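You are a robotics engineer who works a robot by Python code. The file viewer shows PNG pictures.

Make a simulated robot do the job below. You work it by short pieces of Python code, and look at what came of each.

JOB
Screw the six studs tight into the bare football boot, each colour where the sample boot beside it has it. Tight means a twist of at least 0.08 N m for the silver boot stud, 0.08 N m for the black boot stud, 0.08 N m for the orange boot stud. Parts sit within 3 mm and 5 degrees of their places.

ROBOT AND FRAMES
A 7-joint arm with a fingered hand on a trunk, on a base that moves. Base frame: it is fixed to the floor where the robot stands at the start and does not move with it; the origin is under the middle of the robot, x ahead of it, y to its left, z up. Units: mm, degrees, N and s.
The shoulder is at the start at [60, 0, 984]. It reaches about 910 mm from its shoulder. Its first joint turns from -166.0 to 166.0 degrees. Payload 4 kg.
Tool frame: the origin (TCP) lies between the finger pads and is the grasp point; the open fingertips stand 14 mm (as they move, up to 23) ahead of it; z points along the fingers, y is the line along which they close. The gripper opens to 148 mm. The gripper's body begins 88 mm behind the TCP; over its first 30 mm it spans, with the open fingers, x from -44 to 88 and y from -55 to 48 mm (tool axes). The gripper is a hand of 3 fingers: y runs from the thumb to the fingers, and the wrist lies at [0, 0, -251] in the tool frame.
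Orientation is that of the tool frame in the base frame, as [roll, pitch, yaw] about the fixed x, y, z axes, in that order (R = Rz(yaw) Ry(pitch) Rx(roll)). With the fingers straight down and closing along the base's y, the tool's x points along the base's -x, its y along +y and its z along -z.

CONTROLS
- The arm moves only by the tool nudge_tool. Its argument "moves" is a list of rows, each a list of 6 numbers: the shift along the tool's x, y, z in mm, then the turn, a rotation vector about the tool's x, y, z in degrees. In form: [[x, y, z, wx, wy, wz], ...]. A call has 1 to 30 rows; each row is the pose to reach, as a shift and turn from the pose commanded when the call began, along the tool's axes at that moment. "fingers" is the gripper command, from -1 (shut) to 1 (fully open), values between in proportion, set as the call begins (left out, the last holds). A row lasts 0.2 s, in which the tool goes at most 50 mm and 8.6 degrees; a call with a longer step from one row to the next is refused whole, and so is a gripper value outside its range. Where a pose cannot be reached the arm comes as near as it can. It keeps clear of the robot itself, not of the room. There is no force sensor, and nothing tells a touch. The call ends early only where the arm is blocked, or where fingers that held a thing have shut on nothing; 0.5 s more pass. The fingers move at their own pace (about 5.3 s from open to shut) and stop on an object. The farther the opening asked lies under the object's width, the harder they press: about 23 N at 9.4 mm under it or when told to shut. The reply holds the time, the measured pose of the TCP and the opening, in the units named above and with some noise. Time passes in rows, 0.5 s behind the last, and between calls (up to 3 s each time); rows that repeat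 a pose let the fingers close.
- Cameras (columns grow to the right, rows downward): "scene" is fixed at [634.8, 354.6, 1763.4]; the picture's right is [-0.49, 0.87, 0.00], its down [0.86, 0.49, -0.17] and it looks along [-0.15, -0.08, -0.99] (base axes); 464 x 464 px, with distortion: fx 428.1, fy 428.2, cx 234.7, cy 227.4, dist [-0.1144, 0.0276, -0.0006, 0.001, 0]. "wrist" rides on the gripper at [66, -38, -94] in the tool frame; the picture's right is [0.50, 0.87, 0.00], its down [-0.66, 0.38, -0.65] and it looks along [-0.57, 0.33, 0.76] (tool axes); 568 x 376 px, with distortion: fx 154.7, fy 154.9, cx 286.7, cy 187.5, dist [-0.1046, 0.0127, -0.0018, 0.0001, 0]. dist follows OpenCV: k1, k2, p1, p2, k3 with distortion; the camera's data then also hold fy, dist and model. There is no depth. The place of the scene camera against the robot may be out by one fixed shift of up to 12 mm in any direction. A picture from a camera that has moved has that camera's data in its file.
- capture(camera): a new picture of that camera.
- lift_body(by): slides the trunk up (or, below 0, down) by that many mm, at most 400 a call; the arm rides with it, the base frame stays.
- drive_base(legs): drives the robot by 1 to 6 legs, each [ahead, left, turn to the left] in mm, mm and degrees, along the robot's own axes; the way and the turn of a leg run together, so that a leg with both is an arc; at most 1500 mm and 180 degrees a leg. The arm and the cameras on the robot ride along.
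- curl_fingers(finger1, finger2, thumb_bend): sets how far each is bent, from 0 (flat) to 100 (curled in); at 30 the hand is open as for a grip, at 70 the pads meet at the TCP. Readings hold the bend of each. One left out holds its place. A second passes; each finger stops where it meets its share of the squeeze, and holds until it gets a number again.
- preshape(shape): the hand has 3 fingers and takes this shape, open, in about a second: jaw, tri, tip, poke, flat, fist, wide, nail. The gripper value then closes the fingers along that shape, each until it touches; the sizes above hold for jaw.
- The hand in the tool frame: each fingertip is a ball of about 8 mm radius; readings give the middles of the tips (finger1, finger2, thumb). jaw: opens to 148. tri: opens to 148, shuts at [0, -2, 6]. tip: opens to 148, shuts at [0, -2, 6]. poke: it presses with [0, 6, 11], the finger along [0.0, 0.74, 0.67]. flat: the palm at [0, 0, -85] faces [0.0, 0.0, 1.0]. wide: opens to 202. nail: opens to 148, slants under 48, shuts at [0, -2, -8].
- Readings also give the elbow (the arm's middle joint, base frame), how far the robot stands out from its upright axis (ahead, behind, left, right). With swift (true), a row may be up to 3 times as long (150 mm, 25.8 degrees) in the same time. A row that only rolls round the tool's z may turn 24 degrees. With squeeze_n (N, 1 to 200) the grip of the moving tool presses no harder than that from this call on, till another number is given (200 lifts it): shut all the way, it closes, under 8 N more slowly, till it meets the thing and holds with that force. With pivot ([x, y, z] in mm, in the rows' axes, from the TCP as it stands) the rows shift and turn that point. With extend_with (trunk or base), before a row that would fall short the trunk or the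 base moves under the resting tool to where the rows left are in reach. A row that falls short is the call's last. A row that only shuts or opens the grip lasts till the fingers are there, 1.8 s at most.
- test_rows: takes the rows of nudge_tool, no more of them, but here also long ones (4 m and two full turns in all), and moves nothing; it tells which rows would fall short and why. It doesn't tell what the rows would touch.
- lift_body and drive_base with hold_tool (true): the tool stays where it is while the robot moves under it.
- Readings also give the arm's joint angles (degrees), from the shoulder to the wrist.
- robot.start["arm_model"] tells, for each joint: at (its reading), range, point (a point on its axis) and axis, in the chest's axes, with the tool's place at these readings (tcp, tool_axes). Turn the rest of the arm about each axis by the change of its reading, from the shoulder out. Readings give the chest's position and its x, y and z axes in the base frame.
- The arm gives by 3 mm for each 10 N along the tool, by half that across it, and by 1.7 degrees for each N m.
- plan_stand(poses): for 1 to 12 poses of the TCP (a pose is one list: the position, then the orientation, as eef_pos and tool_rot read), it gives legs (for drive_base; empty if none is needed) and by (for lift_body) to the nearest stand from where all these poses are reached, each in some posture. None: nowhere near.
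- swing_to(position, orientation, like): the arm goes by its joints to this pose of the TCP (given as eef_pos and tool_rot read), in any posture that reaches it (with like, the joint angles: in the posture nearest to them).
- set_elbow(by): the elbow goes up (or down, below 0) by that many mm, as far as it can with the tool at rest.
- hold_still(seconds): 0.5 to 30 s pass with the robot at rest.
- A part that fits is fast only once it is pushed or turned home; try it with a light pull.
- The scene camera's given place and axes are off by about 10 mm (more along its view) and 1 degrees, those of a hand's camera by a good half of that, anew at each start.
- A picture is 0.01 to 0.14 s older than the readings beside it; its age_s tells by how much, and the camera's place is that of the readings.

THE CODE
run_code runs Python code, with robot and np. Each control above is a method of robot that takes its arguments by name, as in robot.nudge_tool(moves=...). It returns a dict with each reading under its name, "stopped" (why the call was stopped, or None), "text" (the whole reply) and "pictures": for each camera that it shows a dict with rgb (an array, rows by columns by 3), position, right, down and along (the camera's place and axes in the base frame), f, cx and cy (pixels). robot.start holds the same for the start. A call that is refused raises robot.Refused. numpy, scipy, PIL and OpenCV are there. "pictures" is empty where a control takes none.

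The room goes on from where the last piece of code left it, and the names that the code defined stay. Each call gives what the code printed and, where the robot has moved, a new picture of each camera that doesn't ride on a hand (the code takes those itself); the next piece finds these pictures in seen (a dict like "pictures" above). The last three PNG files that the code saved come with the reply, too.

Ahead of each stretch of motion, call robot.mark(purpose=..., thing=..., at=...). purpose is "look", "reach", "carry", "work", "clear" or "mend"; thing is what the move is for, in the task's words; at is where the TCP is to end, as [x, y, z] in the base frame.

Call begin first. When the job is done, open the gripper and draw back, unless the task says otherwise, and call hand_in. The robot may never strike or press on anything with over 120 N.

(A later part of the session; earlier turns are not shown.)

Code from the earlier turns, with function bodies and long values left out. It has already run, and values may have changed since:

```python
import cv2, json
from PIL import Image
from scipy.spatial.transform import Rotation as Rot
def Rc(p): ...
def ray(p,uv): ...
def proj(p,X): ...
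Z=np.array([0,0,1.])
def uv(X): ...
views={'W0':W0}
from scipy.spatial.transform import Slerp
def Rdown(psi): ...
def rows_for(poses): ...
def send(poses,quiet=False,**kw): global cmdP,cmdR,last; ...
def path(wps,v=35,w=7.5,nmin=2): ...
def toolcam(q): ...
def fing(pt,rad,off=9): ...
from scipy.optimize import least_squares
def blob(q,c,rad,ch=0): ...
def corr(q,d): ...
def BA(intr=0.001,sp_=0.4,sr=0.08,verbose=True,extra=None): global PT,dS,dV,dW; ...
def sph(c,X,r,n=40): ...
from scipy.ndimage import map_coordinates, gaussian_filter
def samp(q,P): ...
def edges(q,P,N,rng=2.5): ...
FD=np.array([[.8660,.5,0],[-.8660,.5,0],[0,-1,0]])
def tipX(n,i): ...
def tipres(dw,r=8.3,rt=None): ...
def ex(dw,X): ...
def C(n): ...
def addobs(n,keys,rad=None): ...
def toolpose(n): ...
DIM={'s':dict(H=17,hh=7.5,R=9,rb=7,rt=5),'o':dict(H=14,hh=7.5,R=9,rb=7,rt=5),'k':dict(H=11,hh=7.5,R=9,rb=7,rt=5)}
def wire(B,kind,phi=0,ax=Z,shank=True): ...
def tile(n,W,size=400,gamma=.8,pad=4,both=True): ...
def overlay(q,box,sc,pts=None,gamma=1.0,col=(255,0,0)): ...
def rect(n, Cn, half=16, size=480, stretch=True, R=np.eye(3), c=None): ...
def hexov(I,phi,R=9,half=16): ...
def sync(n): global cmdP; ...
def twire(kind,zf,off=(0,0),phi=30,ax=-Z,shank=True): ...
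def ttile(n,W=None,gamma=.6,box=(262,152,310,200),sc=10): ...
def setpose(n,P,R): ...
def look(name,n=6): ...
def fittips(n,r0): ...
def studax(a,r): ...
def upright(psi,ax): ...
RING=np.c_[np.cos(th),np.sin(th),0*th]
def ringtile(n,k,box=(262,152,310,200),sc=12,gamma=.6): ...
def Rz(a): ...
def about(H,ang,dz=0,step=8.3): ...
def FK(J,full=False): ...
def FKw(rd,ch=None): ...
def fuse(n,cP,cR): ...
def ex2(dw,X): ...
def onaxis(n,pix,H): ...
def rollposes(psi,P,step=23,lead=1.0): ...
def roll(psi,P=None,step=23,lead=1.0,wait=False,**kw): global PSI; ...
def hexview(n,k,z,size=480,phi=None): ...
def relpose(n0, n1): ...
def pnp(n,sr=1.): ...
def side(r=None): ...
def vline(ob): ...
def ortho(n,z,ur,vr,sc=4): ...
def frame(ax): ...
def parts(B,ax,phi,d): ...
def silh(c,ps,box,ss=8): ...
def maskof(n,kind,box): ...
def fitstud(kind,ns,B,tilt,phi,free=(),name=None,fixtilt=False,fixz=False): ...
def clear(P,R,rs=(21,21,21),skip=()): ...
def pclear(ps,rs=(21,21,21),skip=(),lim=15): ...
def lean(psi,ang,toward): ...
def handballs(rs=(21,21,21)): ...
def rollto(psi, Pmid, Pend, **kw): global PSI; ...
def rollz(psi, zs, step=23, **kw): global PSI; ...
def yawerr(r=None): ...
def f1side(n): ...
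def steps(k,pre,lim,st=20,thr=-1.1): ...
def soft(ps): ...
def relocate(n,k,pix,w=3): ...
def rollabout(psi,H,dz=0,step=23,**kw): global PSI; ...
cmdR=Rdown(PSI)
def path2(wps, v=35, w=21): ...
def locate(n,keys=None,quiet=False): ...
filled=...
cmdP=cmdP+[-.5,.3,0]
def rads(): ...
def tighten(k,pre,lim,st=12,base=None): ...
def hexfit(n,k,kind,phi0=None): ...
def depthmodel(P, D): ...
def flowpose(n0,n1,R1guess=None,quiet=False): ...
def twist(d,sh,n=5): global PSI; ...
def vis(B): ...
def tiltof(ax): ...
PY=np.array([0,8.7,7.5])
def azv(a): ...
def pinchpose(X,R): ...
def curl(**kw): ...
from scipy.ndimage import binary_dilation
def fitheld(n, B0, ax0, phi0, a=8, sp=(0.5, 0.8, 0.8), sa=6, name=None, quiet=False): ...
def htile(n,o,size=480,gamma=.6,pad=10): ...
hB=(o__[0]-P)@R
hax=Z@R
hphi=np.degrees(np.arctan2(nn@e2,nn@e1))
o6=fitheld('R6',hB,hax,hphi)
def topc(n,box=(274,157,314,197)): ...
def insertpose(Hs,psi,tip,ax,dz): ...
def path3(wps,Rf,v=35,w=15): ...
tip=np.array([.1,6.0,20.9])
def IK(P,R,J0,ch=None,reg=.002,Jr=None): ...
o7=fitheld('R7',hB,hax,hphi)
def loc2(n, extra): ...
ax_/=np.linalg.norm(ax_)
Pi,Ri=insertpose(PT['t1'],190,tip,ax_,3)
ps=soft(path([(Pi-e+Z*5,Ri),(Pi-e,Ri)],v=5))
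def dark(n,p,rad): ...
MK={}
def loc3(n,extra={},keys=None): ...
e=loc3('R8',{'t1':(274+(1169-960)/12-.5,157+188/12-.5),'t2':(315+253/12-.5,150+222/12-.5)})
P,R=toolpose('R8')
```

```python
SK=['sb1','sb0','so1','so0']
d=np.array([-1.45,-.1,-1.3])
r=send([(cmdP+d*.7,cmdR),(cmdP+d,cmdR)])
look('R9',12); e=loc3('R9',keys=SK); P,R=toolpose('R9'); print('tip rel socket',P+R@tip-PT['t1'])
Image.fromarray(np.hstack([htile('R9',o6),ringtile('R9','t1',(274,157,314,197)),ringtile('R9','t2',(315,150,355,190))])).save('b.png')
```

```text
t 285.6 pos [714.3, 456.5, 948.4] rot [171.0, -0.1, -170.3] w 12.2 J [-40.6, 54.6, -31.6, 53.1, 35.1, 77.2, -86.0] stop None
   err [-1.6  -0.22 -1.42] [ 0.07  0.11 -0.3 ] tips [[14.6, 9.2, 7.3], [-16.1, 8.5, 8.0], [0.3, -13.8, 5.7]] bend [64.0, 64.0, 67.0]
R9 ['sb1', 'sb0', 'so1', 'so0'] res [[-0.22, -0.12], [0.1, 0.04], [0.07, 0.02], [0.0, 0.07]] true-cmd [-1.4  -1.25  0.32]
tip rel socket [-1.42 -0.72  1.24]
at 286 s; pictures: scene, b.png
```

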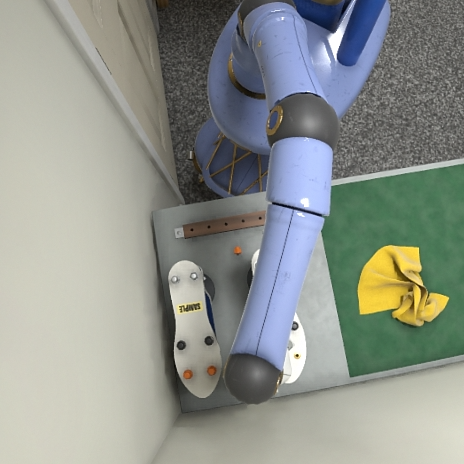

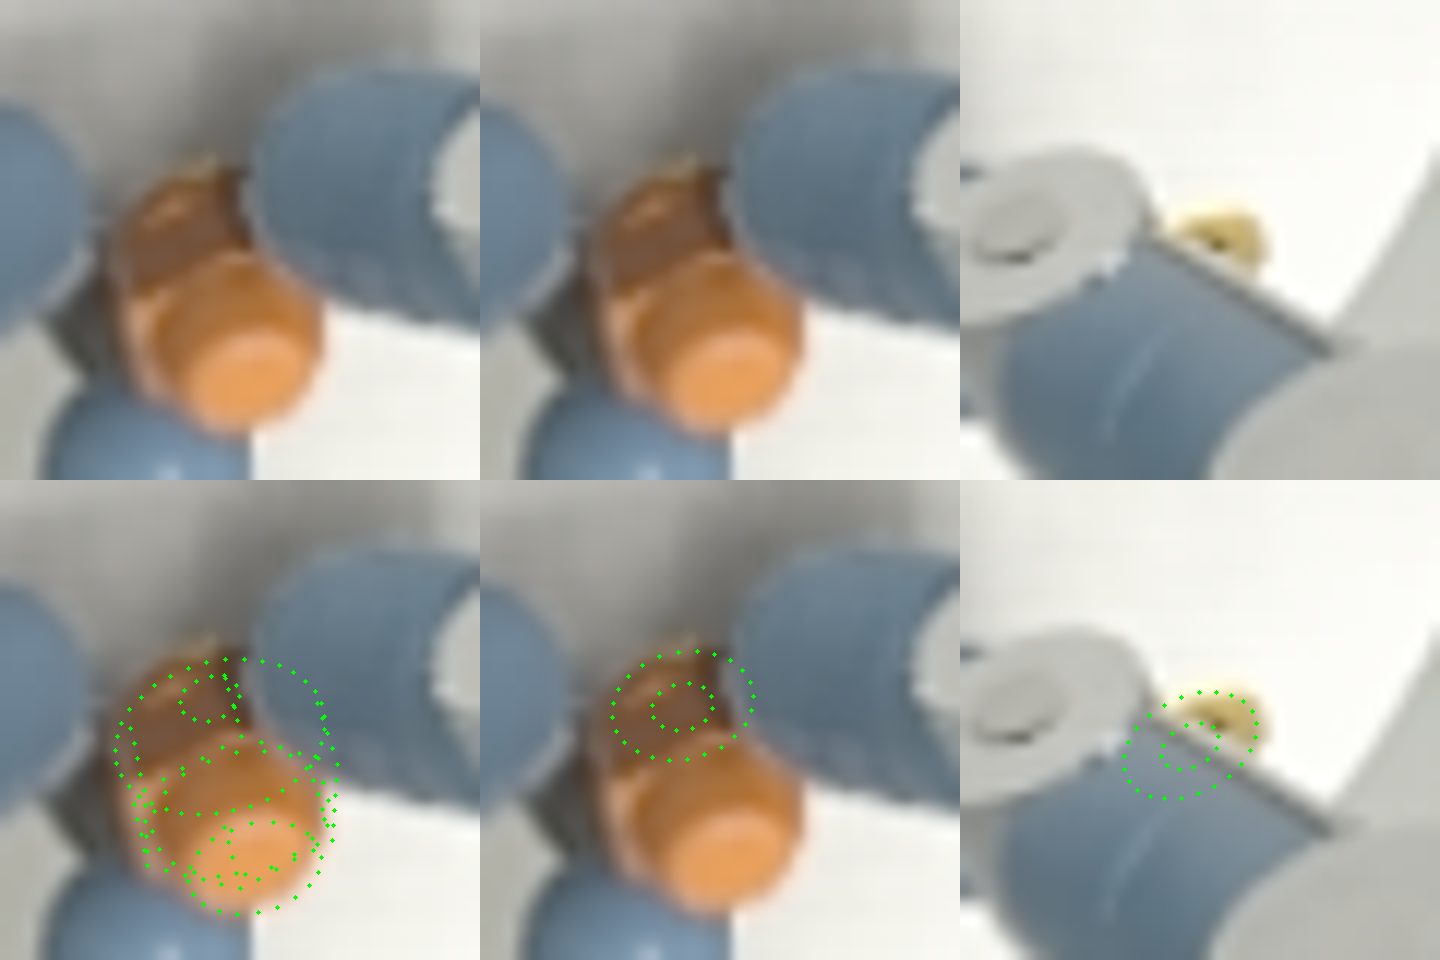

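```python
H=PT['t1']; filled.add('t1')
robot.mark(purpose='work',thing='orange boot stud',at=list(cmdP-Z*3))
d=np.array([.6,.4,-3.2])
r=send([(cmdP+d*.4,cmdR),(cmdP+d*.8,cmdR),(cmdP+d,cmdR)])
look('R10',12); e=loc3('R10',keys=SK); P,R=toolpose('R10'); print('tip rel socket',P+R@tip-H)
def seatw(n,k,up,phi=0): 
    P,R=toolpose(n); return ((PT[k]+Z*up-P)@R,Z@R,phi)
Image.fromarray(np.hstack([htile('R9',o6),htile('R10',o6),htile('R10',seatw('R10','t1',3.3,o6[2]))])).save('b.png')
```

```text
t 286.3 pos [714.9, 455.5, 947.4] rot [171.0, -0.2, -170.3] w 12.1 J [-40.4, 55.1, -31.5, 52.4, 35.1, 77.4, -85.9] stop None
   err [-1.6  -1.62  0.78] [ 0.05  0.21 -0.3 ] tips [[14.6, 9.2, 7.3], [-15.6, 9.3, 7.0], [0.3, -13.8, 5.7]] bend [64.0, 64.0, 67.0]
R10 ['sb1', 'sb0', 'so1', 'so0'] res [[-0.1, -0.19], [0.23, 0.0], [-0.08, 0.11], [-0.08, 0.11]] true-cmd [-0.54 -0.92  0.87]
tip rel socket [-0.   -0.02 -1.42]
at 286 s; pictures: scene, b.png
```

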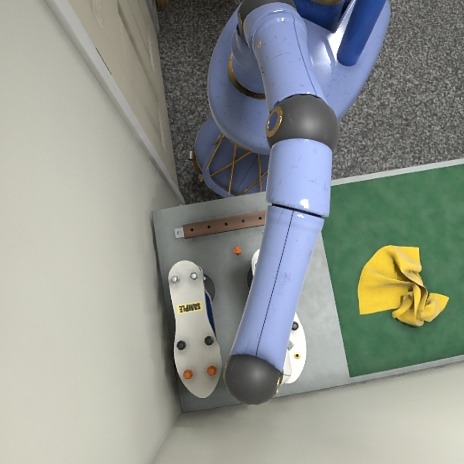

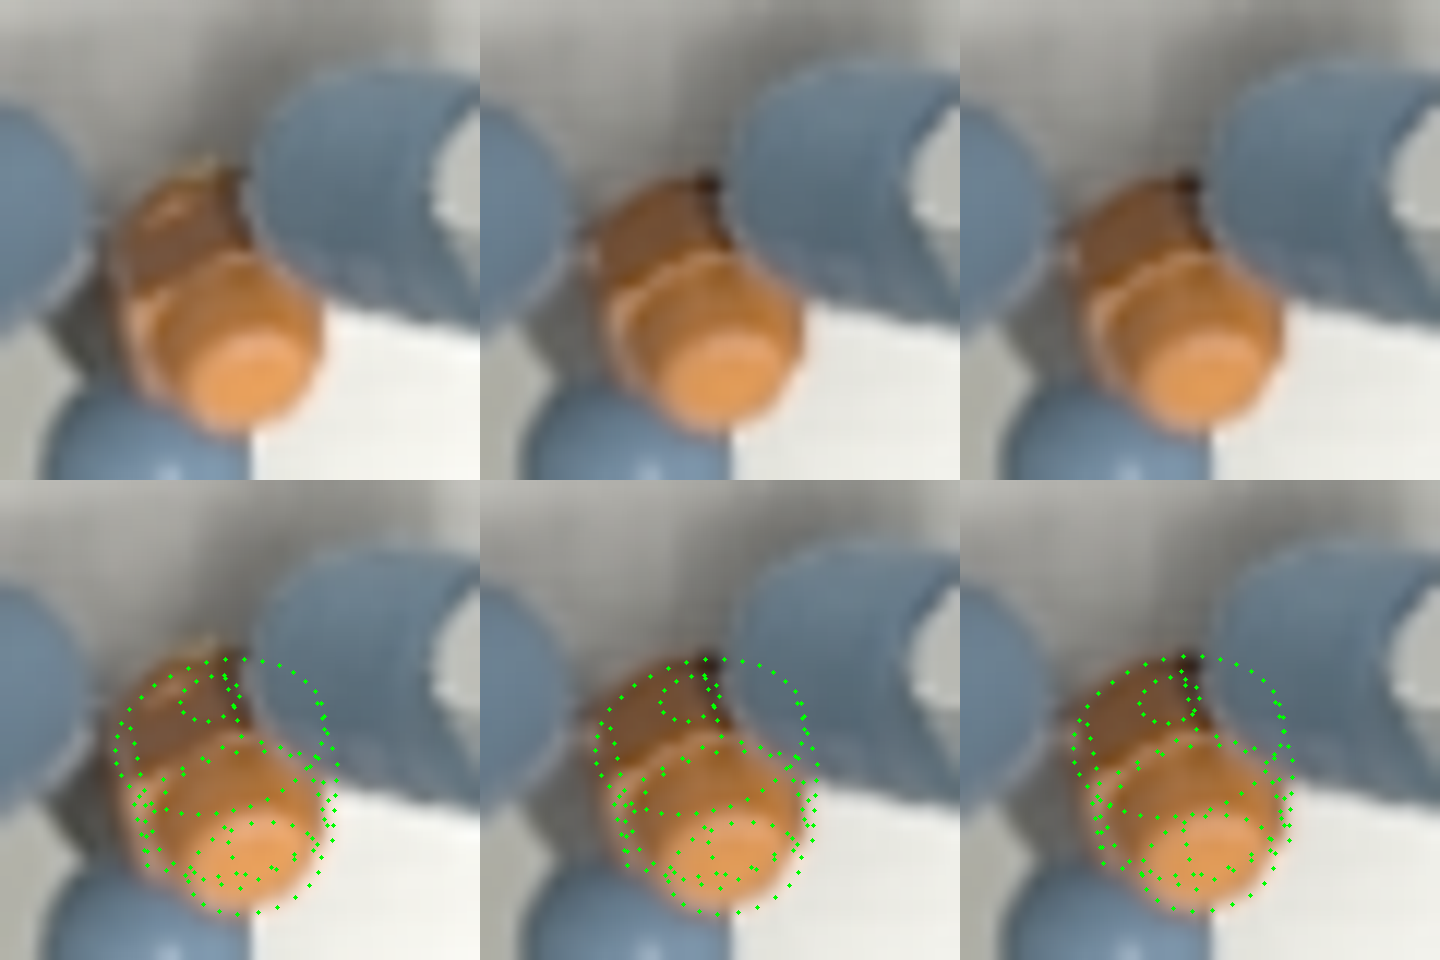

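```python
Hc=H-np.r_[e[:2],0]
ps=about(Hc,-36,-.5,step=6.5); print(pclear(ps,(18,18,14)))
r=send(ps); PSI=154
look('R11',12); e=loc3('R11',keys=SK); P,R=toolpose('R11'); print('tip rel socket',P+R@tip-H); print(locate('R11'))
Image.fromarray(np.hstack([htile('R10',o6),htile('R11',o6),htile('R11',seatw('R11','t1',3.3,o6[2]))])).save('b.png')
Image.fromarray(overlay(views['R11'],(0,0,568,376),2,None,.8)).save('a.png')
```

```text
{'boot': -0.9, 'm1': 12.6}
t 288.1 pos [709.2, 457.2, 946.9] rot [170.9, 0.0, 153.6] w 11.0 J [-48.7, 51.8, -40.2, 63.5, 39.2, 69.3, -53.8] stop None
   err [-1.66 -0.66  0.78] [ 0.17 -0.08 -0.4 ] tips [[15.3, 8.3, 6.7], [-15.7, 12.0, 8.1], [0.3, -12.5, 6.8]] bend [65.0, 63.0, 68.0]
Traceback (most recent call last):
  File "code119", line 4, in <module>
    look('R11',12); e=loc3('R11',keys=SK); P,R=toolpose('R11'); print('tip rel socket',P+R@tip-H); print(locate('R11'))
                      ~~~~^^^^^^^^^^^^^^^
  File "code116", line 20, in loc3
    b=dark(n,p,rad)
  File "code116", line 7, in dark
    L,_n=label(w>.5); l=np.argmax(np.bincount(L[L>0])); m=binary_fill_holes(L==l); w=np.where(cv2.erode(m.astype(np.uint8),np.ones((3,3)))>0,1,w*binary_dilation(m))
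                        ~~~~~~~~~^^^^^^^^^^^^^^^^^^^^^
ValueError: attempt to get argmax of an empty sequence
at 288 s; pictures: scene
```

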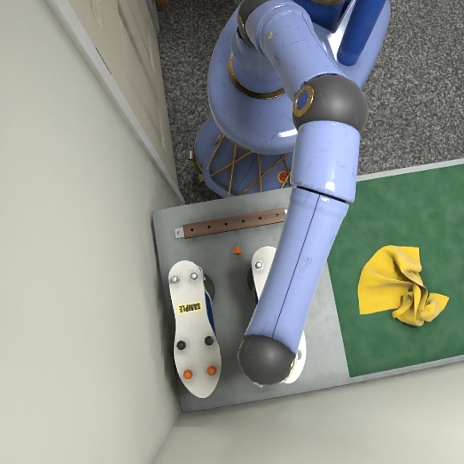

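```python
print(locate('R11')); P,R=toolpose('R11'); print('tip rel socket',P+R@tip-H)
Image.fromarray(np.hstack([htile('R10',o6),htile('R11',o6),htile('R11',seatw('R11','t1',3.3,o6[2]))])).save('b.png')
Image.fromarray(overlay(views['R11'],(0,0,568,376),2,None,.8)).save('a.png')
```

```text
R11 marks ['t2'] max res 0.01 true-cmd [-1.24 -1.28  1.18] uv [838.32 -96.14 947.31]
[-1.24 -1.28  1.18]
tip rel socket [-0.65 -0.38 -1.6 ]
at 288 s; pictures: b.png, a.png
```

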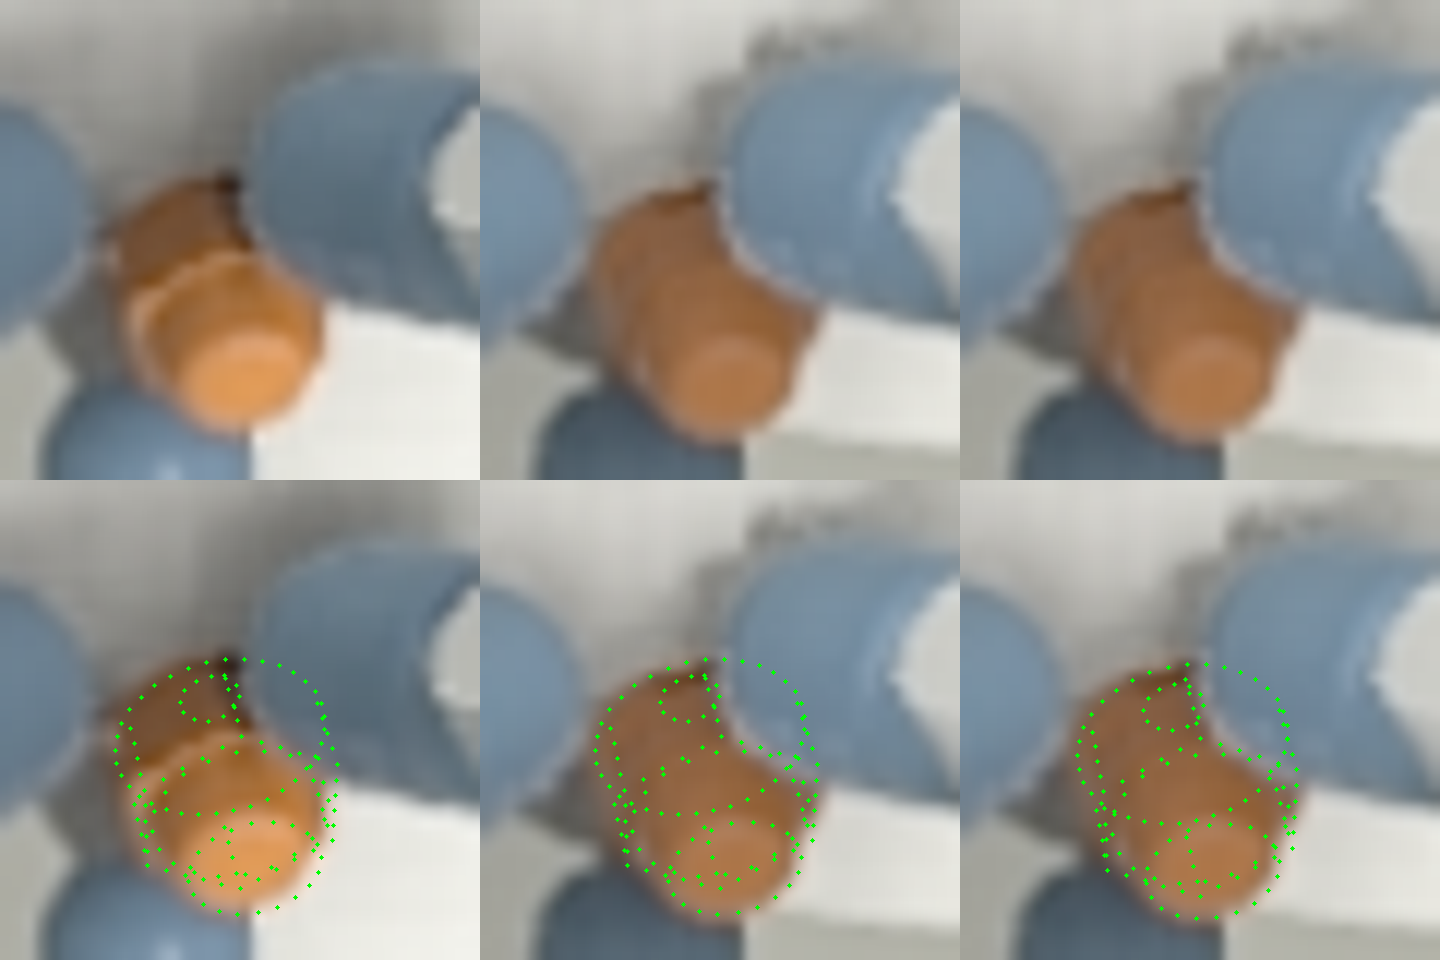

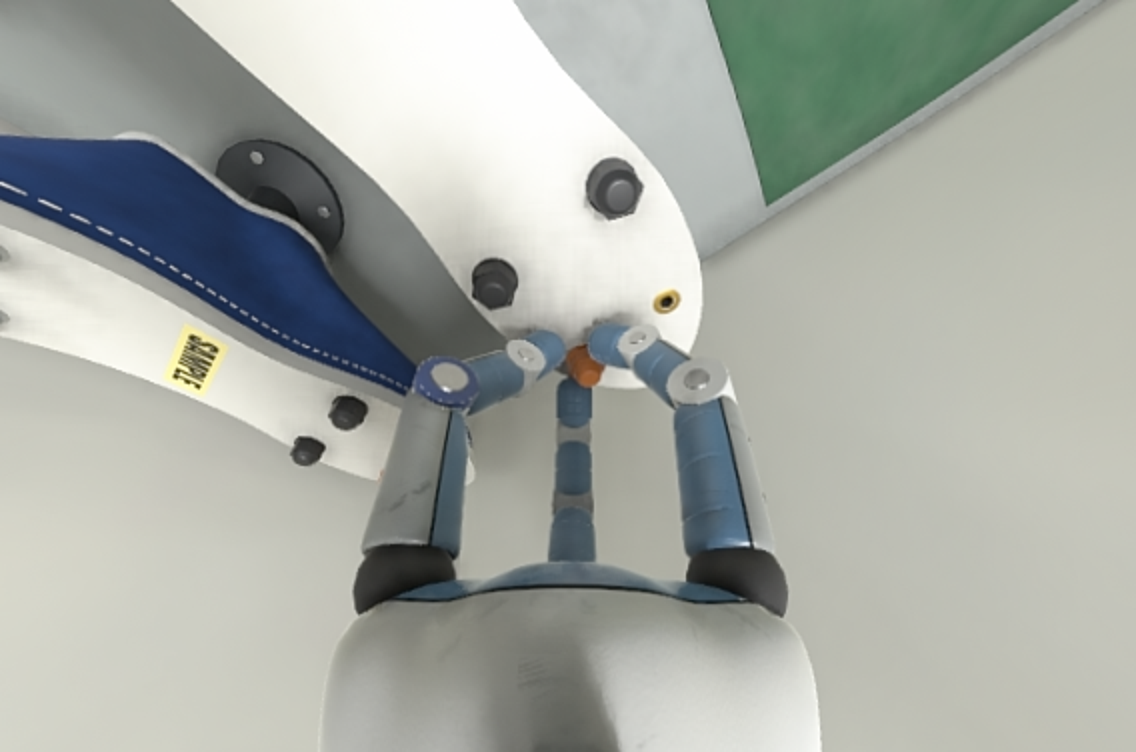

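```python
Xp=cmdP+cmdR@PY
Rs=[Slerp([0,1],Rot.from_matrix([cmdR,Rdown(160)]))(t).as_matrix() for t in (0,0,.3,.7,1)]
ps=[(Xp+Z*dz-R_@PY,R_) for R_,dz in zip(Rs,(0,.8,1.2,1,.8))]
r=send(ps,fingers=-.58,squeeze_n=9); PSI=160; print(rads())
look('R12',12); e=locate('R12')
Image.fromarray(np.hstack([htile('R11',seatw('R11','t1',3.3,o6[2])),htile('R12',seatw('R12','t1',3.3,o6[2]))])).save('b.png')
```

```text
t 290.4 pos [710.7, 458.0, 948.7] rot [-180.0, 0.0, 160.2] w 30.9 J [-45.8, 59.1, -40.1, 47.5, 33.9, 82.2, -52.6] stop None
   err [-1.46 -0.46  0.34] [-0.   0.   0.2] tips [[20.6, 11.5, 6.7], [-19.0, 12.1, 6.0], [0.2, -23.6, 6.0]] bend [61.0, 62.0, 62.0]
[23.59 22.53 23.6 ]
R12 marks ['t2'] max res 0.01 true-cmd [-0.78 -1.44  0.35] uv [839.96 -96.92 948.71]
at 290 s; pictures: scene, b.png
```

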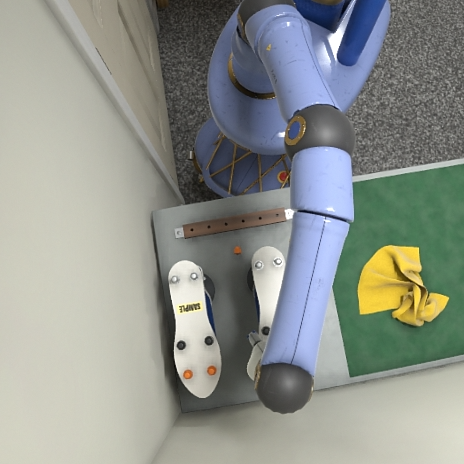

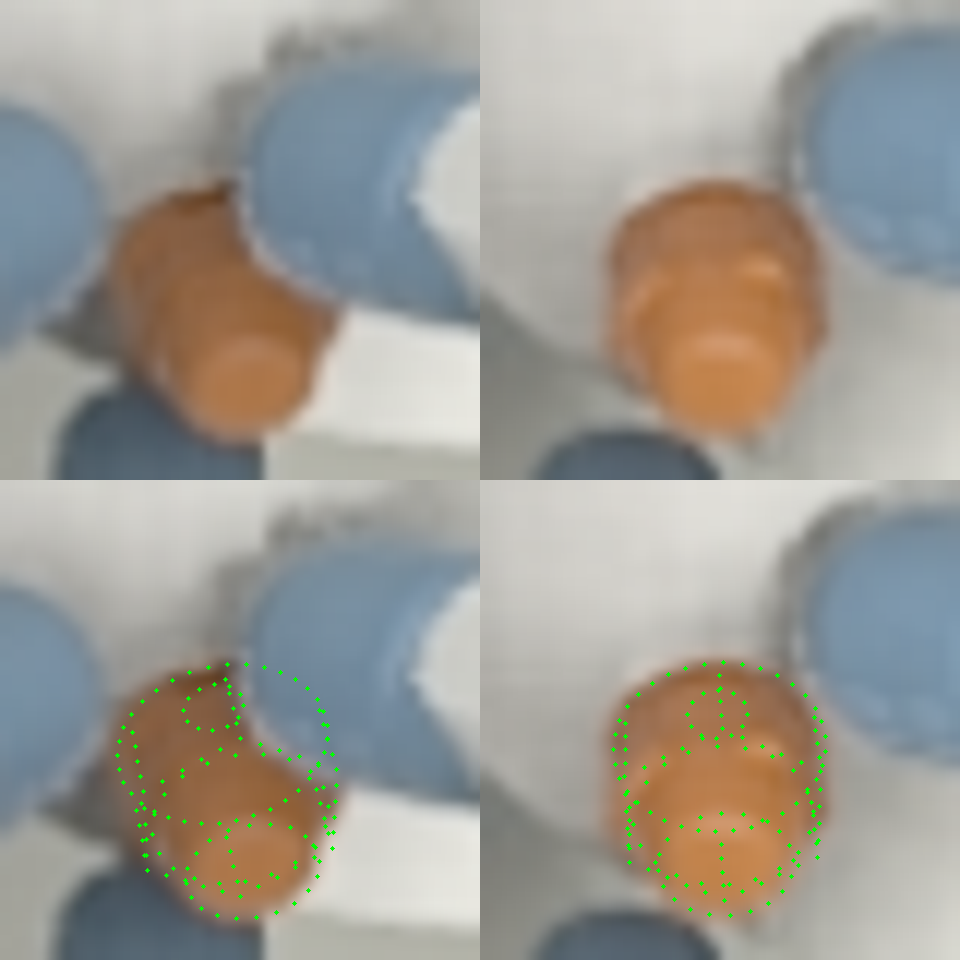

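```python
def hexo(n,k,up):
    # direction of the flats of a seated orange stud (base azimuth of a flat's normal), and its offset in the picture
    c=C(n); d=DIM['o']; B=PT[k]+Z*up; P=proj(c,np.vstack(parts(B,Z,0,d))); box=np.r_[P.min(0)-3,P.max(0)+5].astype(int); m=maskof(n,'o',box); out=[]
    m=np.clip((m-np.median(m[0]))/(1-np.median(m[0])),0,1); m=np.clip(m*1.25,0,1)
    from scipy.ndimage import shift as nsh
    for ph in np.arange(0,60,3.):
        S_=silh(c,parts(B,Z,ph,d),box); s=least_squares(lambda x:(nsh(S_.astype(float),x,order=1)-m).ravel(),[.1,.1]); out.append((s.cost,ph,s.x))
    cs=np.array([o[0] for o in out]); b=min(out,key=lambda o:o[0]); ph=np.degrees(np.angle(-(cs*np.exp(6j*np.radians(np.arange(0,60,3.)))).sum()))/6%60
    print(n,'phi',b[1],round(ph,1),'shift',b[2],'cost',cs.min().round(1),cs.max().round(1)); return ph
ph=hexo('R12','t1',3.3)
ims=[hexview('R12','t1',3.3+8.6)[0]]
Image.fromarray(np.hstack([tile('R12',wire(H+Z*3.3,'o',p_,Z),400,gamma=1) for p_ in (ph-12,ph,ph+12)])).save('b.png')
print('psi on flats',[(ph-90)%60+60*k for k in(3,4)], 'expected if no lag',(154-90)%60+240)
```

```text
R12 phi 21.0 15.5 shift [ 0.26 -0.46] cost 2.2 3.6
psi on flats [np.float64(225.4905783505266), np.float64(285.49057835052656)] expected if no lag 244
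at 290 s; pictures: b.png
```

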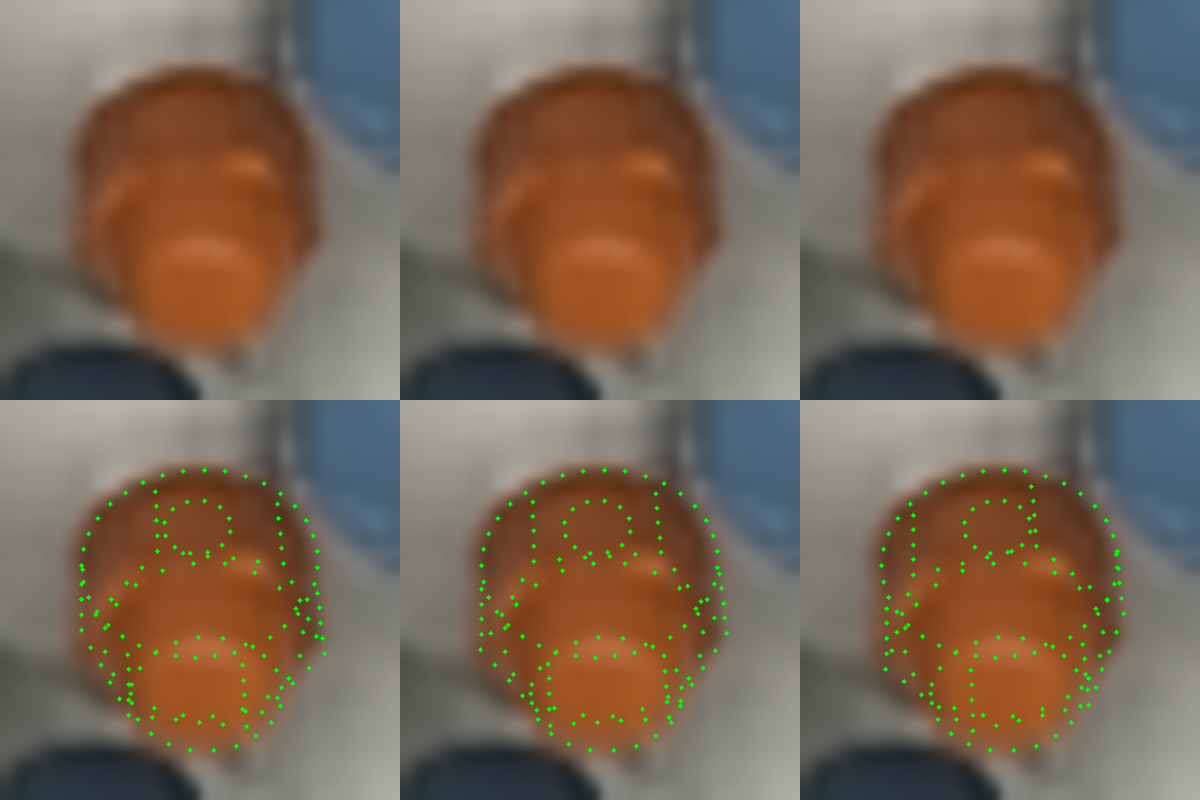

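```python
Pc=H+Z*17.2+np.array([.9,.7,0])
ps=soft(path2([(cmdP+(Pc-cmdP)*.9,190),(Pc,280)],w=19)); print(len(ps),pclear(ps,(23,23,23)))
print(min(np.linalg.norm((P_+R_@(FD[i]*23)-H)[:2]) for P_,R_ in ps for i in range(3)))
t_=robot.test_rows(moves=rows_for(ps))['text']; print(t_)
if t_.startswith('every'):
    r=send(ps,swift=True); PSI=280
    look('R13',12); e=locate('R13'); ph=hexo('R13','t1',3.3)
    Image.fromarray(np.hstack([tile('R13',wire(H+Z*3.3,'o',p_,Z),400,gamma=1,pad=10) for p_ in (ph,15)])).save('b.png')
    Image.fromarray(overlay(views['R13'],(0,0,568,376),2,None,.8)).save('a.png')
```

```text
10 {'boot': 1.5, 'm1': 8.0}
21.022190382801995
every row is in reach
fingertips at the last pose, as now bent (base frame): [[706.0, 442.0, 940.0], [699.0, 483.0, 940.0], [738.0, 469.0, 940.0]]
t 292.6 pos [715.7, 464.9, 948.1] rot [-179.8, -0.1, -80.2] w 30.1 J [-39.0, 57.8, -21.7, 43.4, 18.4, 80.9, -165.4] stop None
   err [ 0.52 -1.05  1.69] [-0.06 -0.21 -0.2 ] tips [[20.6, 11.5, 6.7], [-19.0, 12.1, 6.0], [-0.3, -22.5, 5.5]] bend [61.0, 62.0, 62.0]
R13 marks ['r2', 'r3', 'r4', 'r5'] max res 0.07 true-cmd [ 0.35 -0.5   1.05] uv [848.51 -93.02 947.46]
R13 phi 18.0 11.9 shift [ 0.71 -0.73] cost 4.1 5.0
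at 293 s; pictures: scene, b.png, a.png
```

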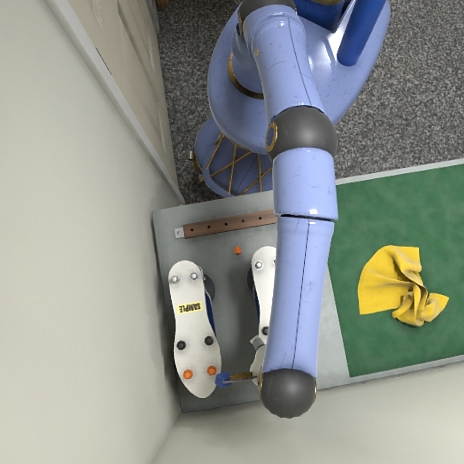

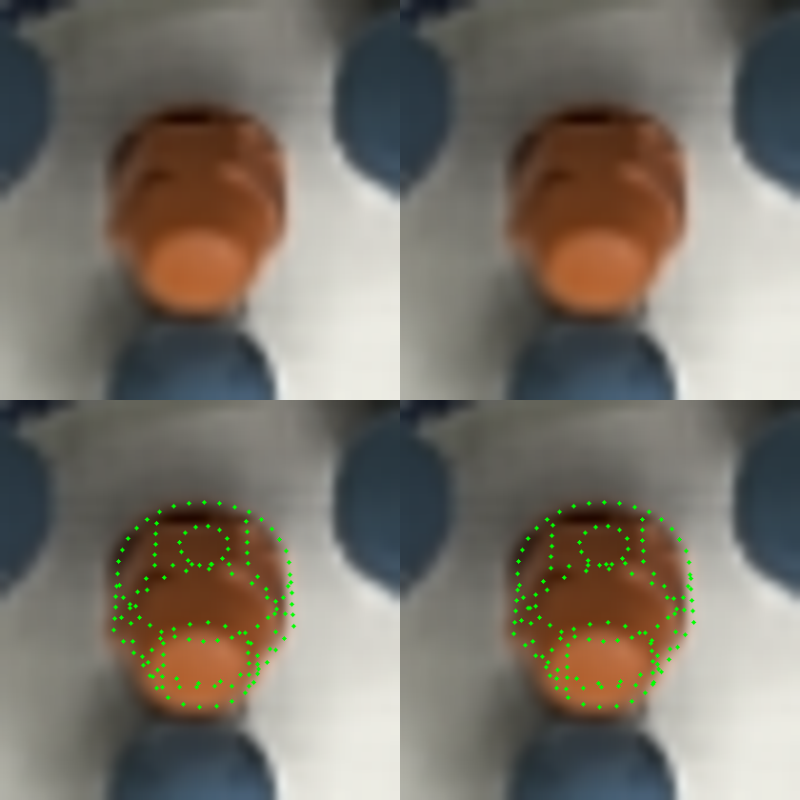

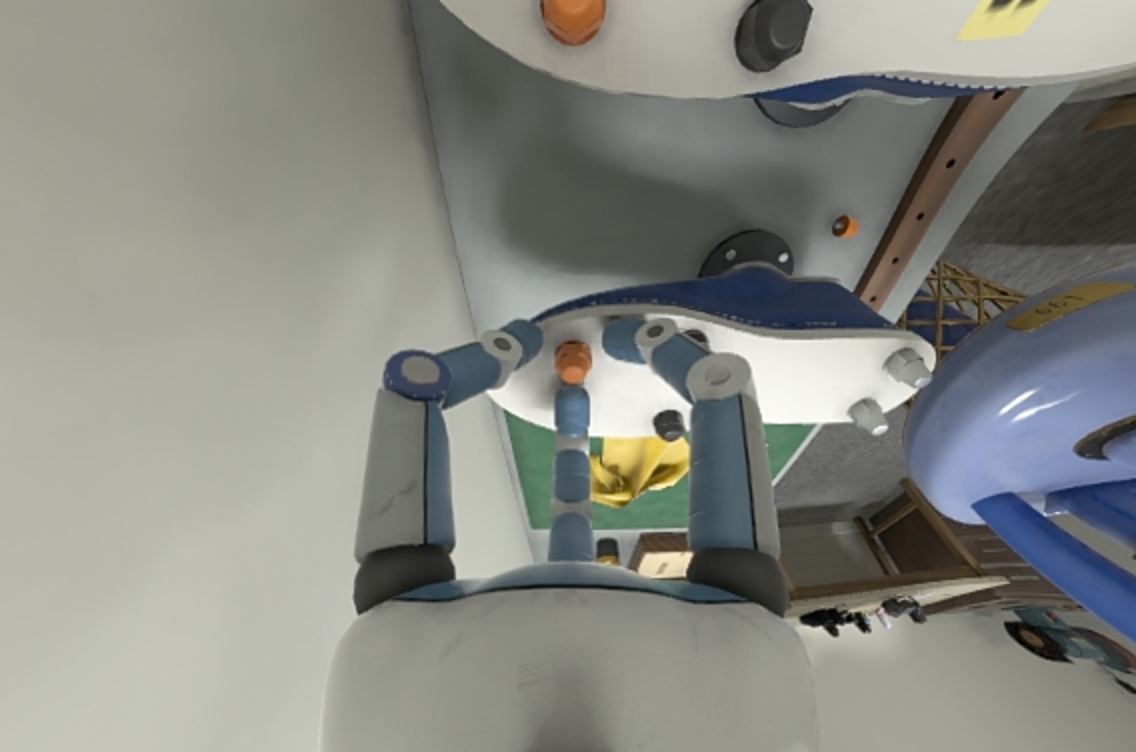

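```python
Pc=H+np.array([.5,.5,16.6])
print({k:v for k,v in clear(Pc,Rdown(40),(14,14,14)).items() if v<40})
r=send([(Pc,cmdR)],fingers=-1,squeeze_n=10); print(rads(),side())
if rads().max()>17: r=send([(cmdP,cmdR)]); print(rads(),side())
look('R14',4)
r=roll(40,Pc-Z*.4,step=20); print(rads(),side())
look('R15',8); e=locate('R15')
Image.fromarray(np.hstack([ttile(n,None,.7)[:480] for n in ['R13','R14','R15']])).save('b.png')
```

```text
{'back': 17.2, 'boot': 0.9, 'm1': 16.4}
t 294.0 pos [713.6, 465.4, 945.9] rot [-179.8, 0.0, -80.4] w 12.7 J [-39.2, 57.7, -21.7, 44.0, 18.4, 80.6, -165.2] stop None
   err [-1.18 -0.35  0.09] [ 0.03 -0.2  -0.4 ] tips [[12.0, 6.4, 6.5], [-13.5, 7.1, 6.3], [-0.1, -13.4, 5.8]] bend [67.0, 66.0, 67.0]
[13.6  15.25 13.4 ] [-0.46  0.6  -0.1 ]
t 297.0 pos [713.7, 465.9, 945.4] rot [-179.8, 0.1, 39.6] w 11.1 J [-48.9, 64.5, -54.4, 43.8, 47.5, 87.1, 65.2] stop None
   err [-1.08  0.15 -0.01] [ 0.09  0.2  -0.4 ] tips [[13.5, 7.3, 5.9], [-12.4, 7.5, 6.0], [0.1, -12.7, 6.5]] bend [66.0, 67.0, 68.0]
[15.35 14.49 12.7 ] [-0.43 -0.29  0.1 ]
R15 marks ['r2', 't2'] max res 0.16 true-cmd [-1.06 -0.12  0.14] uv [847.23 -91.73 945.54]
at 297 s; pictures: scene, b.png
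```

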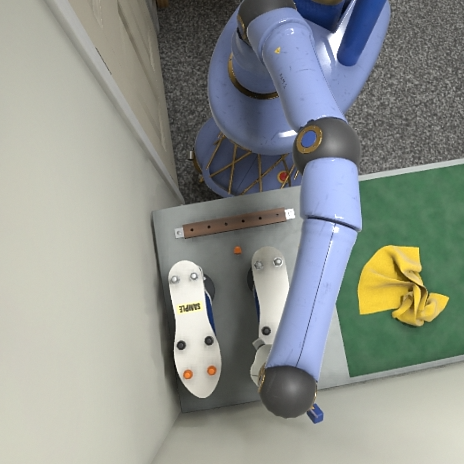

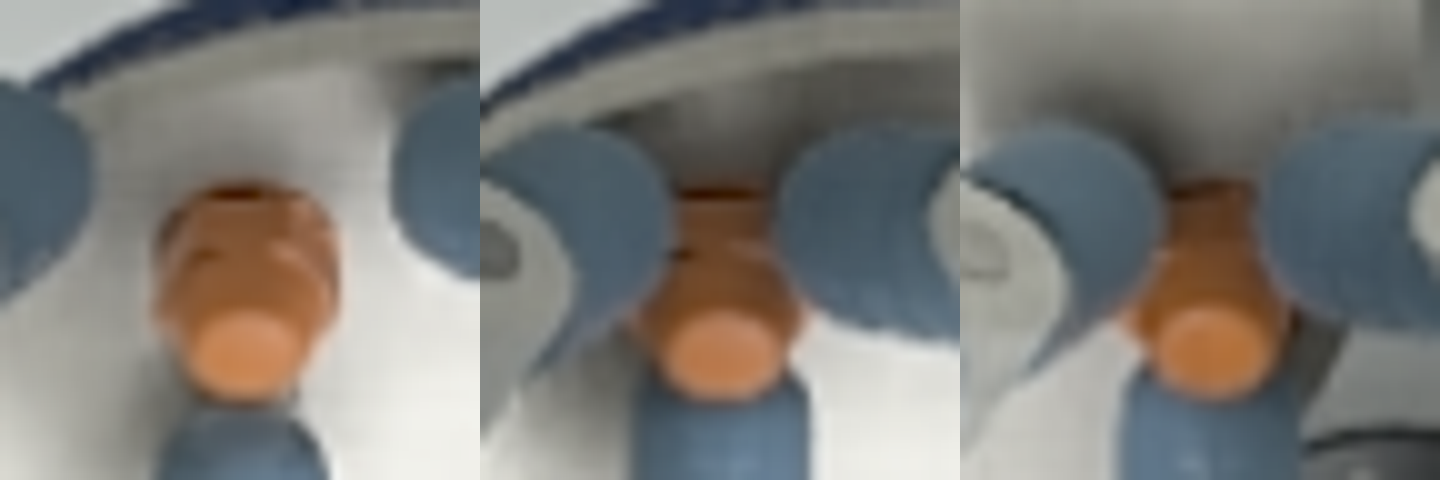

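```python
def windback(n,k,up,psi=280,z=None):
    global Pc
    r=roll(psi,np.r_[Pc[:2],Pc[2] if z is None else z],wait=True,fingers=-.63); look(n,8); e=locate(n); ph=hexo(n,k,up); dl=(ph-90-PSI+30)%60-30; print('   rads',rads(),'lag',round(dl,1)); return dl
def stroke(n,psi,z,sq=10):
    r=send([(cmdP,cmdR)],fingers=-1,squeeze_n=sq)
    if rads().max()>17: r=send([(cmdP,cmdR)])
    r=roll(psi,np.r_[Pc[:2],z],step=21); print('   rads',rads(),'side',side()); look(n,6); return r
Pc=H+np.array([.5,.3,16.5])
dl=windback('R16','t1',2.7,283)
if abs(dl)<20:
    stroke('R17',38,945.3)
    dl=windback('R18','t1',2.0,283)
    Image.fromarray(np.hstack([ttile(n,None,.7)[:480] for n in ['R13','R16','R17','R18']])).save('b.png')
```

```text
t 300.9 pos [714.5, 463.5, 944.5] rot [-179.9, 0.1, -76.9] w 28.5 J [-38.6, 57.2, -20.2, 44.8, 17.4, 80.0, -168.6] stop None
   err [-0.28 -2.05 -1.21] [ 0.12 -0.07  0.1 ] tips [[19.6, 11.6, 6.0], [-18.6, 9.6, 6.6], [0.2, -23.3, 6.4]] bend [63.0, 63.0, 62.0]
R16 marks ['r2', 'r3', 'r4'] max res 0.06 true-cmd [-0.56 -1.03 -0.48] uv [846.91 -92.91 945.23]
R16 phi 24.0 17.1 shift [ 0.65 -1.19] cost 4.9 5.8
   rads [22.78 20.93 23.3 ] lag 4.1
t 302.6 pos [712.1, 464.3, 944.2] rot [179.9, 0.4, -77.0] w 20.6 J [-38.7, 57.2, -20.2, 45.0, 17.5, 80.0, -168.3] stop None
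   err [-2.68 -1.25 -1.51] [0.37 0.19 0.  ] tips [[11.0, 6.2, 5.4], [-11.4, 6.0, 4.8], [0.1, -16.9, 2.7]] bend [68.0, 68.0, 63.0]
t 305.7 pos [715.4, 464.1, 944.3] rot [179.9, 0.1, 38.0] w 20.2 J [-49.1, 65.2, -56.3, 43.7, 49.0, 87.3, 66.2] stop None
   err [ 0.62 -1.45 -1.  ] [-0.14  0.02  0.  ] tips [[11.0, 6.2, 5.4], [-10.6, 6.5, 5.1], [0.1, -18.0, 4.1]] bend [68.0, 68.0, 63.0]
   rads [12.63 12.43 18.  ] side [-0.13 -0.33  0.1 ]
t 309.3 pos [713.3, 464.5, 945.5] rot [179.8, 0.1, -77.0] w 22.2 J [-39.2, 57.9, -22.0, 43.8, 18.9, 80.8, -168.8] stop None
   err [-1.48 -1.05 -0.21] [0.05 0.22 0.  ] tips [[14.1, 6.9, 5.1], [-15.0, 6.7, 5.8], [0.1, -16.6, 4.3]] bend [66.0, 66.0, 63.0]
R18 marks ['r2', 'r3', 'r4'] max res 0.07 true-cmd [-0.74  0.3  -0.66] uv [847.61 -91.77 945.05]
R18 phi 30.0 34.4 shift [ 0.66 -0.88] cost 14.0 14.6
   rads [15.7  16.43 16.6 ] lag 21.4
at 309 s; pictures: scene, b.png
```

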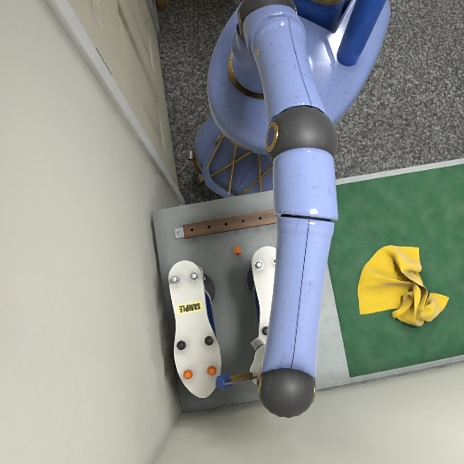

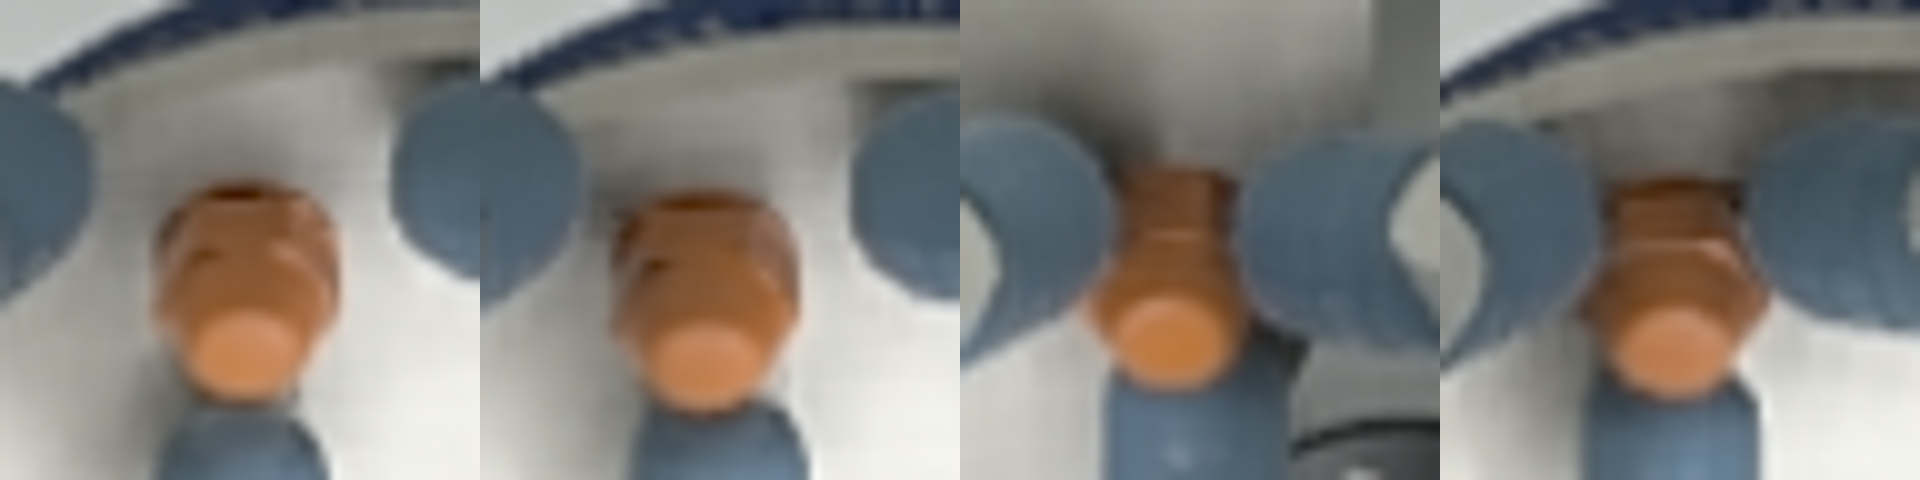

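```python
def topcentre(n,k,up):
    # centre of the stud's bright top face
    c=C(n); X=PT[k]+Z*(up+14.3); p0=proj(c,X)[0]; Pn=proj(c,X+4.6*RING)-p0; N=Pn/np.linalg.norm(Pn,axis=1)[:,None]; b=p0.copy(); s=np.arange(-2.2,2.21,.1)
    sel=N[:,1]<.25
    for _ in range(5):
        G_=(b+Pn)[:,None]+N[:,None]*s[None,:,None]; I=samp(views[n],G_).mean(-1); g=-gaussian_filter(I,(0,4),order=(0,1),mode='nearest'); d=s[g.argmax(1)]
        x=least_squares(lambda x:np.r_[(N@x[:2]+x[2]-d)[sel],x[2]*.3],np.zeros(3),loss='soft_l1',f_scale=.2).x; b=b+x[:2]
    return b,x[2]
def edgey(n,x,y0,y1):
    ys=np.arange(y0,y1,.05); out=[]
    for dx in(-2,-1,0,1,2):
        I=samp(views[n],np.c_[np.full(len(ys),x+dx),ys]).mean(-1); g=gaussian_filter(I,10,order=1,mode='nearest'); out.append(ys[g.argmax()])
    return np.mean(out)
for n,up in(('R13',3.3),('R14',3.3),('R16',2.7),('R18',2.2)):
    b,dr=topcentre(n,'t1',up); ey=edgey(n,b[0],153,162); zc=C(n)['position'][2]
    print(n,b.round(2),round(dr,2),'edge',round(ey,2),'diff scaled',round((b[1]-ey)*(zc-936)/104,2),onaxis(n,b,H))
```

```text
R13 [286.18 186.44] -0.42 edge 154.54 diff scaled 35.45 (np.float64(17.6160761212451), np.float64(-0.6003711603102603))
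R14 [285.85 187.02] 0.08 edge 154.24 diff scaled 36.1 (np.float64(18.367356791561065), np.float64(0.021282417342458212))
R16 [284.19 187.64] -0.37 edge 155.94 diff scaled 34.41 (np.float64(17.22738473133063), np.float64(-0.708037263414552))
R18 [284.94 186.44] -0.14 edge 154.81 diff scaled 34.26 (np.float64(16.68035980722118), np.float64(-0.8291282056082717))
at 309 s; pictures: none, as the robot has not moved
```

```python
Pc=H+np.array([.6,.4,17.3])
r=send([(Pc,cmdR)],fingers=-1,squeeze_n=10); print(rads(),side())
if rads().max()<16.2:
    r=roll(38,Pc-Z*.7,step=21); print(rads(),side()); look('R19',6); locate('R19')
    r=send([(cmdP+Z*.5,cmdR)],fingers=-.58); print(rads())
    Image.fromarray(np.hstack([ttile(n,None,.7)[:480] for n in ['R18','R19']])).save('b.png')
```

```text
t 310.6 pos [713.8, 465.7, 945.6] rot [179.9, 0.1, -77.4] w 14.2 J [-39.2, 57.9, -22.0, 43.6, 18.8, 81.0, -168.4] stop None
   err [-1.08  0.05 -0.91] [ 0.08  0.12 -0.4 ] tips [[12.6, 7.2, 5.0], [-13.1, 7.1, 4.9], [0.1, -14.4, 5.9]] bend [67.0, 67.0, 66.0]
[14.51 14.9  14.4 ] [-0.06  0.4   0.1 ]
t 313.6 pos [715.3, 465.9, 945.9] rot [-179.9, 0.1, 37.6] w 14.4 J [-49.1, 65.2, -56.1, 43.3, 49.0, 87.7, 67.0] stop None
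   err [0.42 0.25 0.09] [ 0.02  0.14 -0.4 ] tips [[12.6, 7.2, 5.0], [-13.1, 7.1, 4.9], [0.2, -14.1, 4.5]] bend [67.0, 67.0, 66.0]
[14.51 14.9  14.1 ] [-0.06  0.4   0.2 ]
R19 marks ['r2', 't2'] max res 0.29 true-cmd [-0.11 -0.19 -0.45] uv [847.92 -92.53 945.36]
t 315.0 pos [714.7, 465.0, 947.7] rot [-179.8, 0.2, 37.9] w 31.6 J [-48.9, 65.1, -56.0, 43.1, 48.9, 87.9, 66.7] stop None
   err [-0.18 -0.65  1.39] [ 0.03  0.28 -0.1 ] tips [[20.5, 11.7, 6.4], [-20.0, 10.5, 4.8], [0.2, -22.5, 5.2]] bend [61.0, 62.0, 61.0]
[23.6  22.59 22.5 ]
at 315 s; pictures: scene, b.png
```

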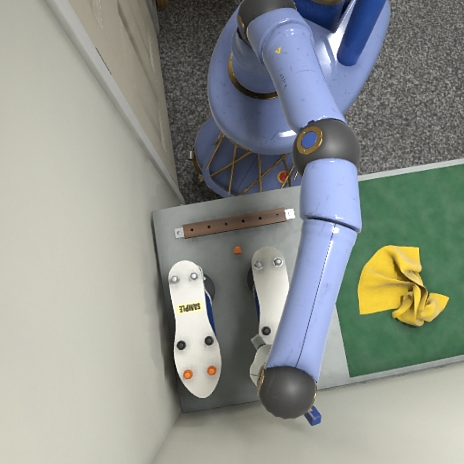

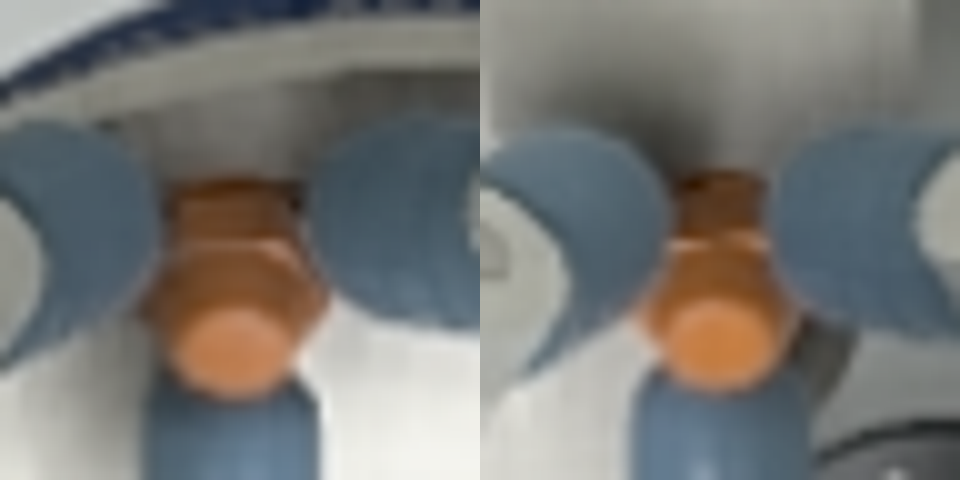

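```python
Pc=H+np.array([.6,.4,17.1])
r=roll(280,Pc); look('R20',8); locate('R20'); ph=hexo('R20','t1',1.4); print(rads())
b,dr=topcentre('R20','t1',1.4); ey=edgey('R20',b[0],153,162); print(b,round((b[1]-ey)*(C('R20')['position'][2]-936)/104,2),onaxis('R20',b,H))
r=send([(Pc,cmdR)],fingers=-1,squeeze_n=10); print(rads(),side())
if rads().max()<16.2:
    r=roll(38,Pc-Z*.7,step=21); print(rads(),side()); look('R21',6); locate('R21')
    Image.fromarray(np.hstack([ttile(n,None,.7)[:480] for n in ['R18','R19','R20','R21']])).save('b.png')
```

```text
t 318.0 pos [714.6, 465.0, 947.7] rot [-179.9, 0.0, -79.8] w 31.5 J [-39.3, 57.9, -22.2, 43.7, 19.0, 80.8, -165.9] stop None
   err [-0.28 -0.65  1.39] [ 0.02 -0.1   0.2 ] tips [[19.9, 11.0, 6.0], [-20.0, 10.5, 4.8], [0.2, -22.5, 5.2]] bend [62.0, 62.0, 61.0]
R20 marks ['r2', 'r3', 'r4'] max res 0.05 true-cmd [-0.82  0.64  0.27] uv [847.91 -91.44 946.58]
R20 phi 15.0 12.9 shift [ 1.3  -0.35] cost 4.4 5.6
[22.74 22.59 22.5 ]
[285.93 184.67] 33.8 (np.float64(16.194780997479143), np.float64(-0.24784776844733625))
t 319.3 pos [714.6, 464.7, 947.3] rot [-179.9, 0.2, -80.1] w 14.7 J [-39.3, 57.9, -22.2, 43.8, 19.0, 80.8, -165.8] stop None
   err [-0.28 -0.95  0.99] [ 0.21 -0.06 -0.1 ] tips [[11.7, 7.2, 5.9], [-13.5, 6.6, 4.8], [0.1, -14.0, 5.2]] bend [67.0, 67.0, 66.0]
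[13.74 15.03 14.  ] [0.39 1.03 0.1 ]
t 322.5 pos [714.4, 466.2, 944.8] rot [179.9, 0.2, 37.6] w 15.8 J [-49.0, 65.4, -56.1, 43.2, 49.0, 87.7, 67.0] stop None
   err [-0.48  0.55 -0.81] [-0.2  0.1 -0.4] tips [[12.4, 6.7, 4.8], [-11.8, 6.8, 5.3], [0.1, -14.0, 5.2]] bend [67.0, 67.0, 66.0]
[14.09 13.62 14.  ] [-0.4   0.01  0.1 ]
R21 marks ['r2', 't2'] max res 0.23 true-cmd [-0.62 -0.5  -1.  ] uv [847.34 -92.44 944.61]
at 322 s; pictures: scene, b.png
```

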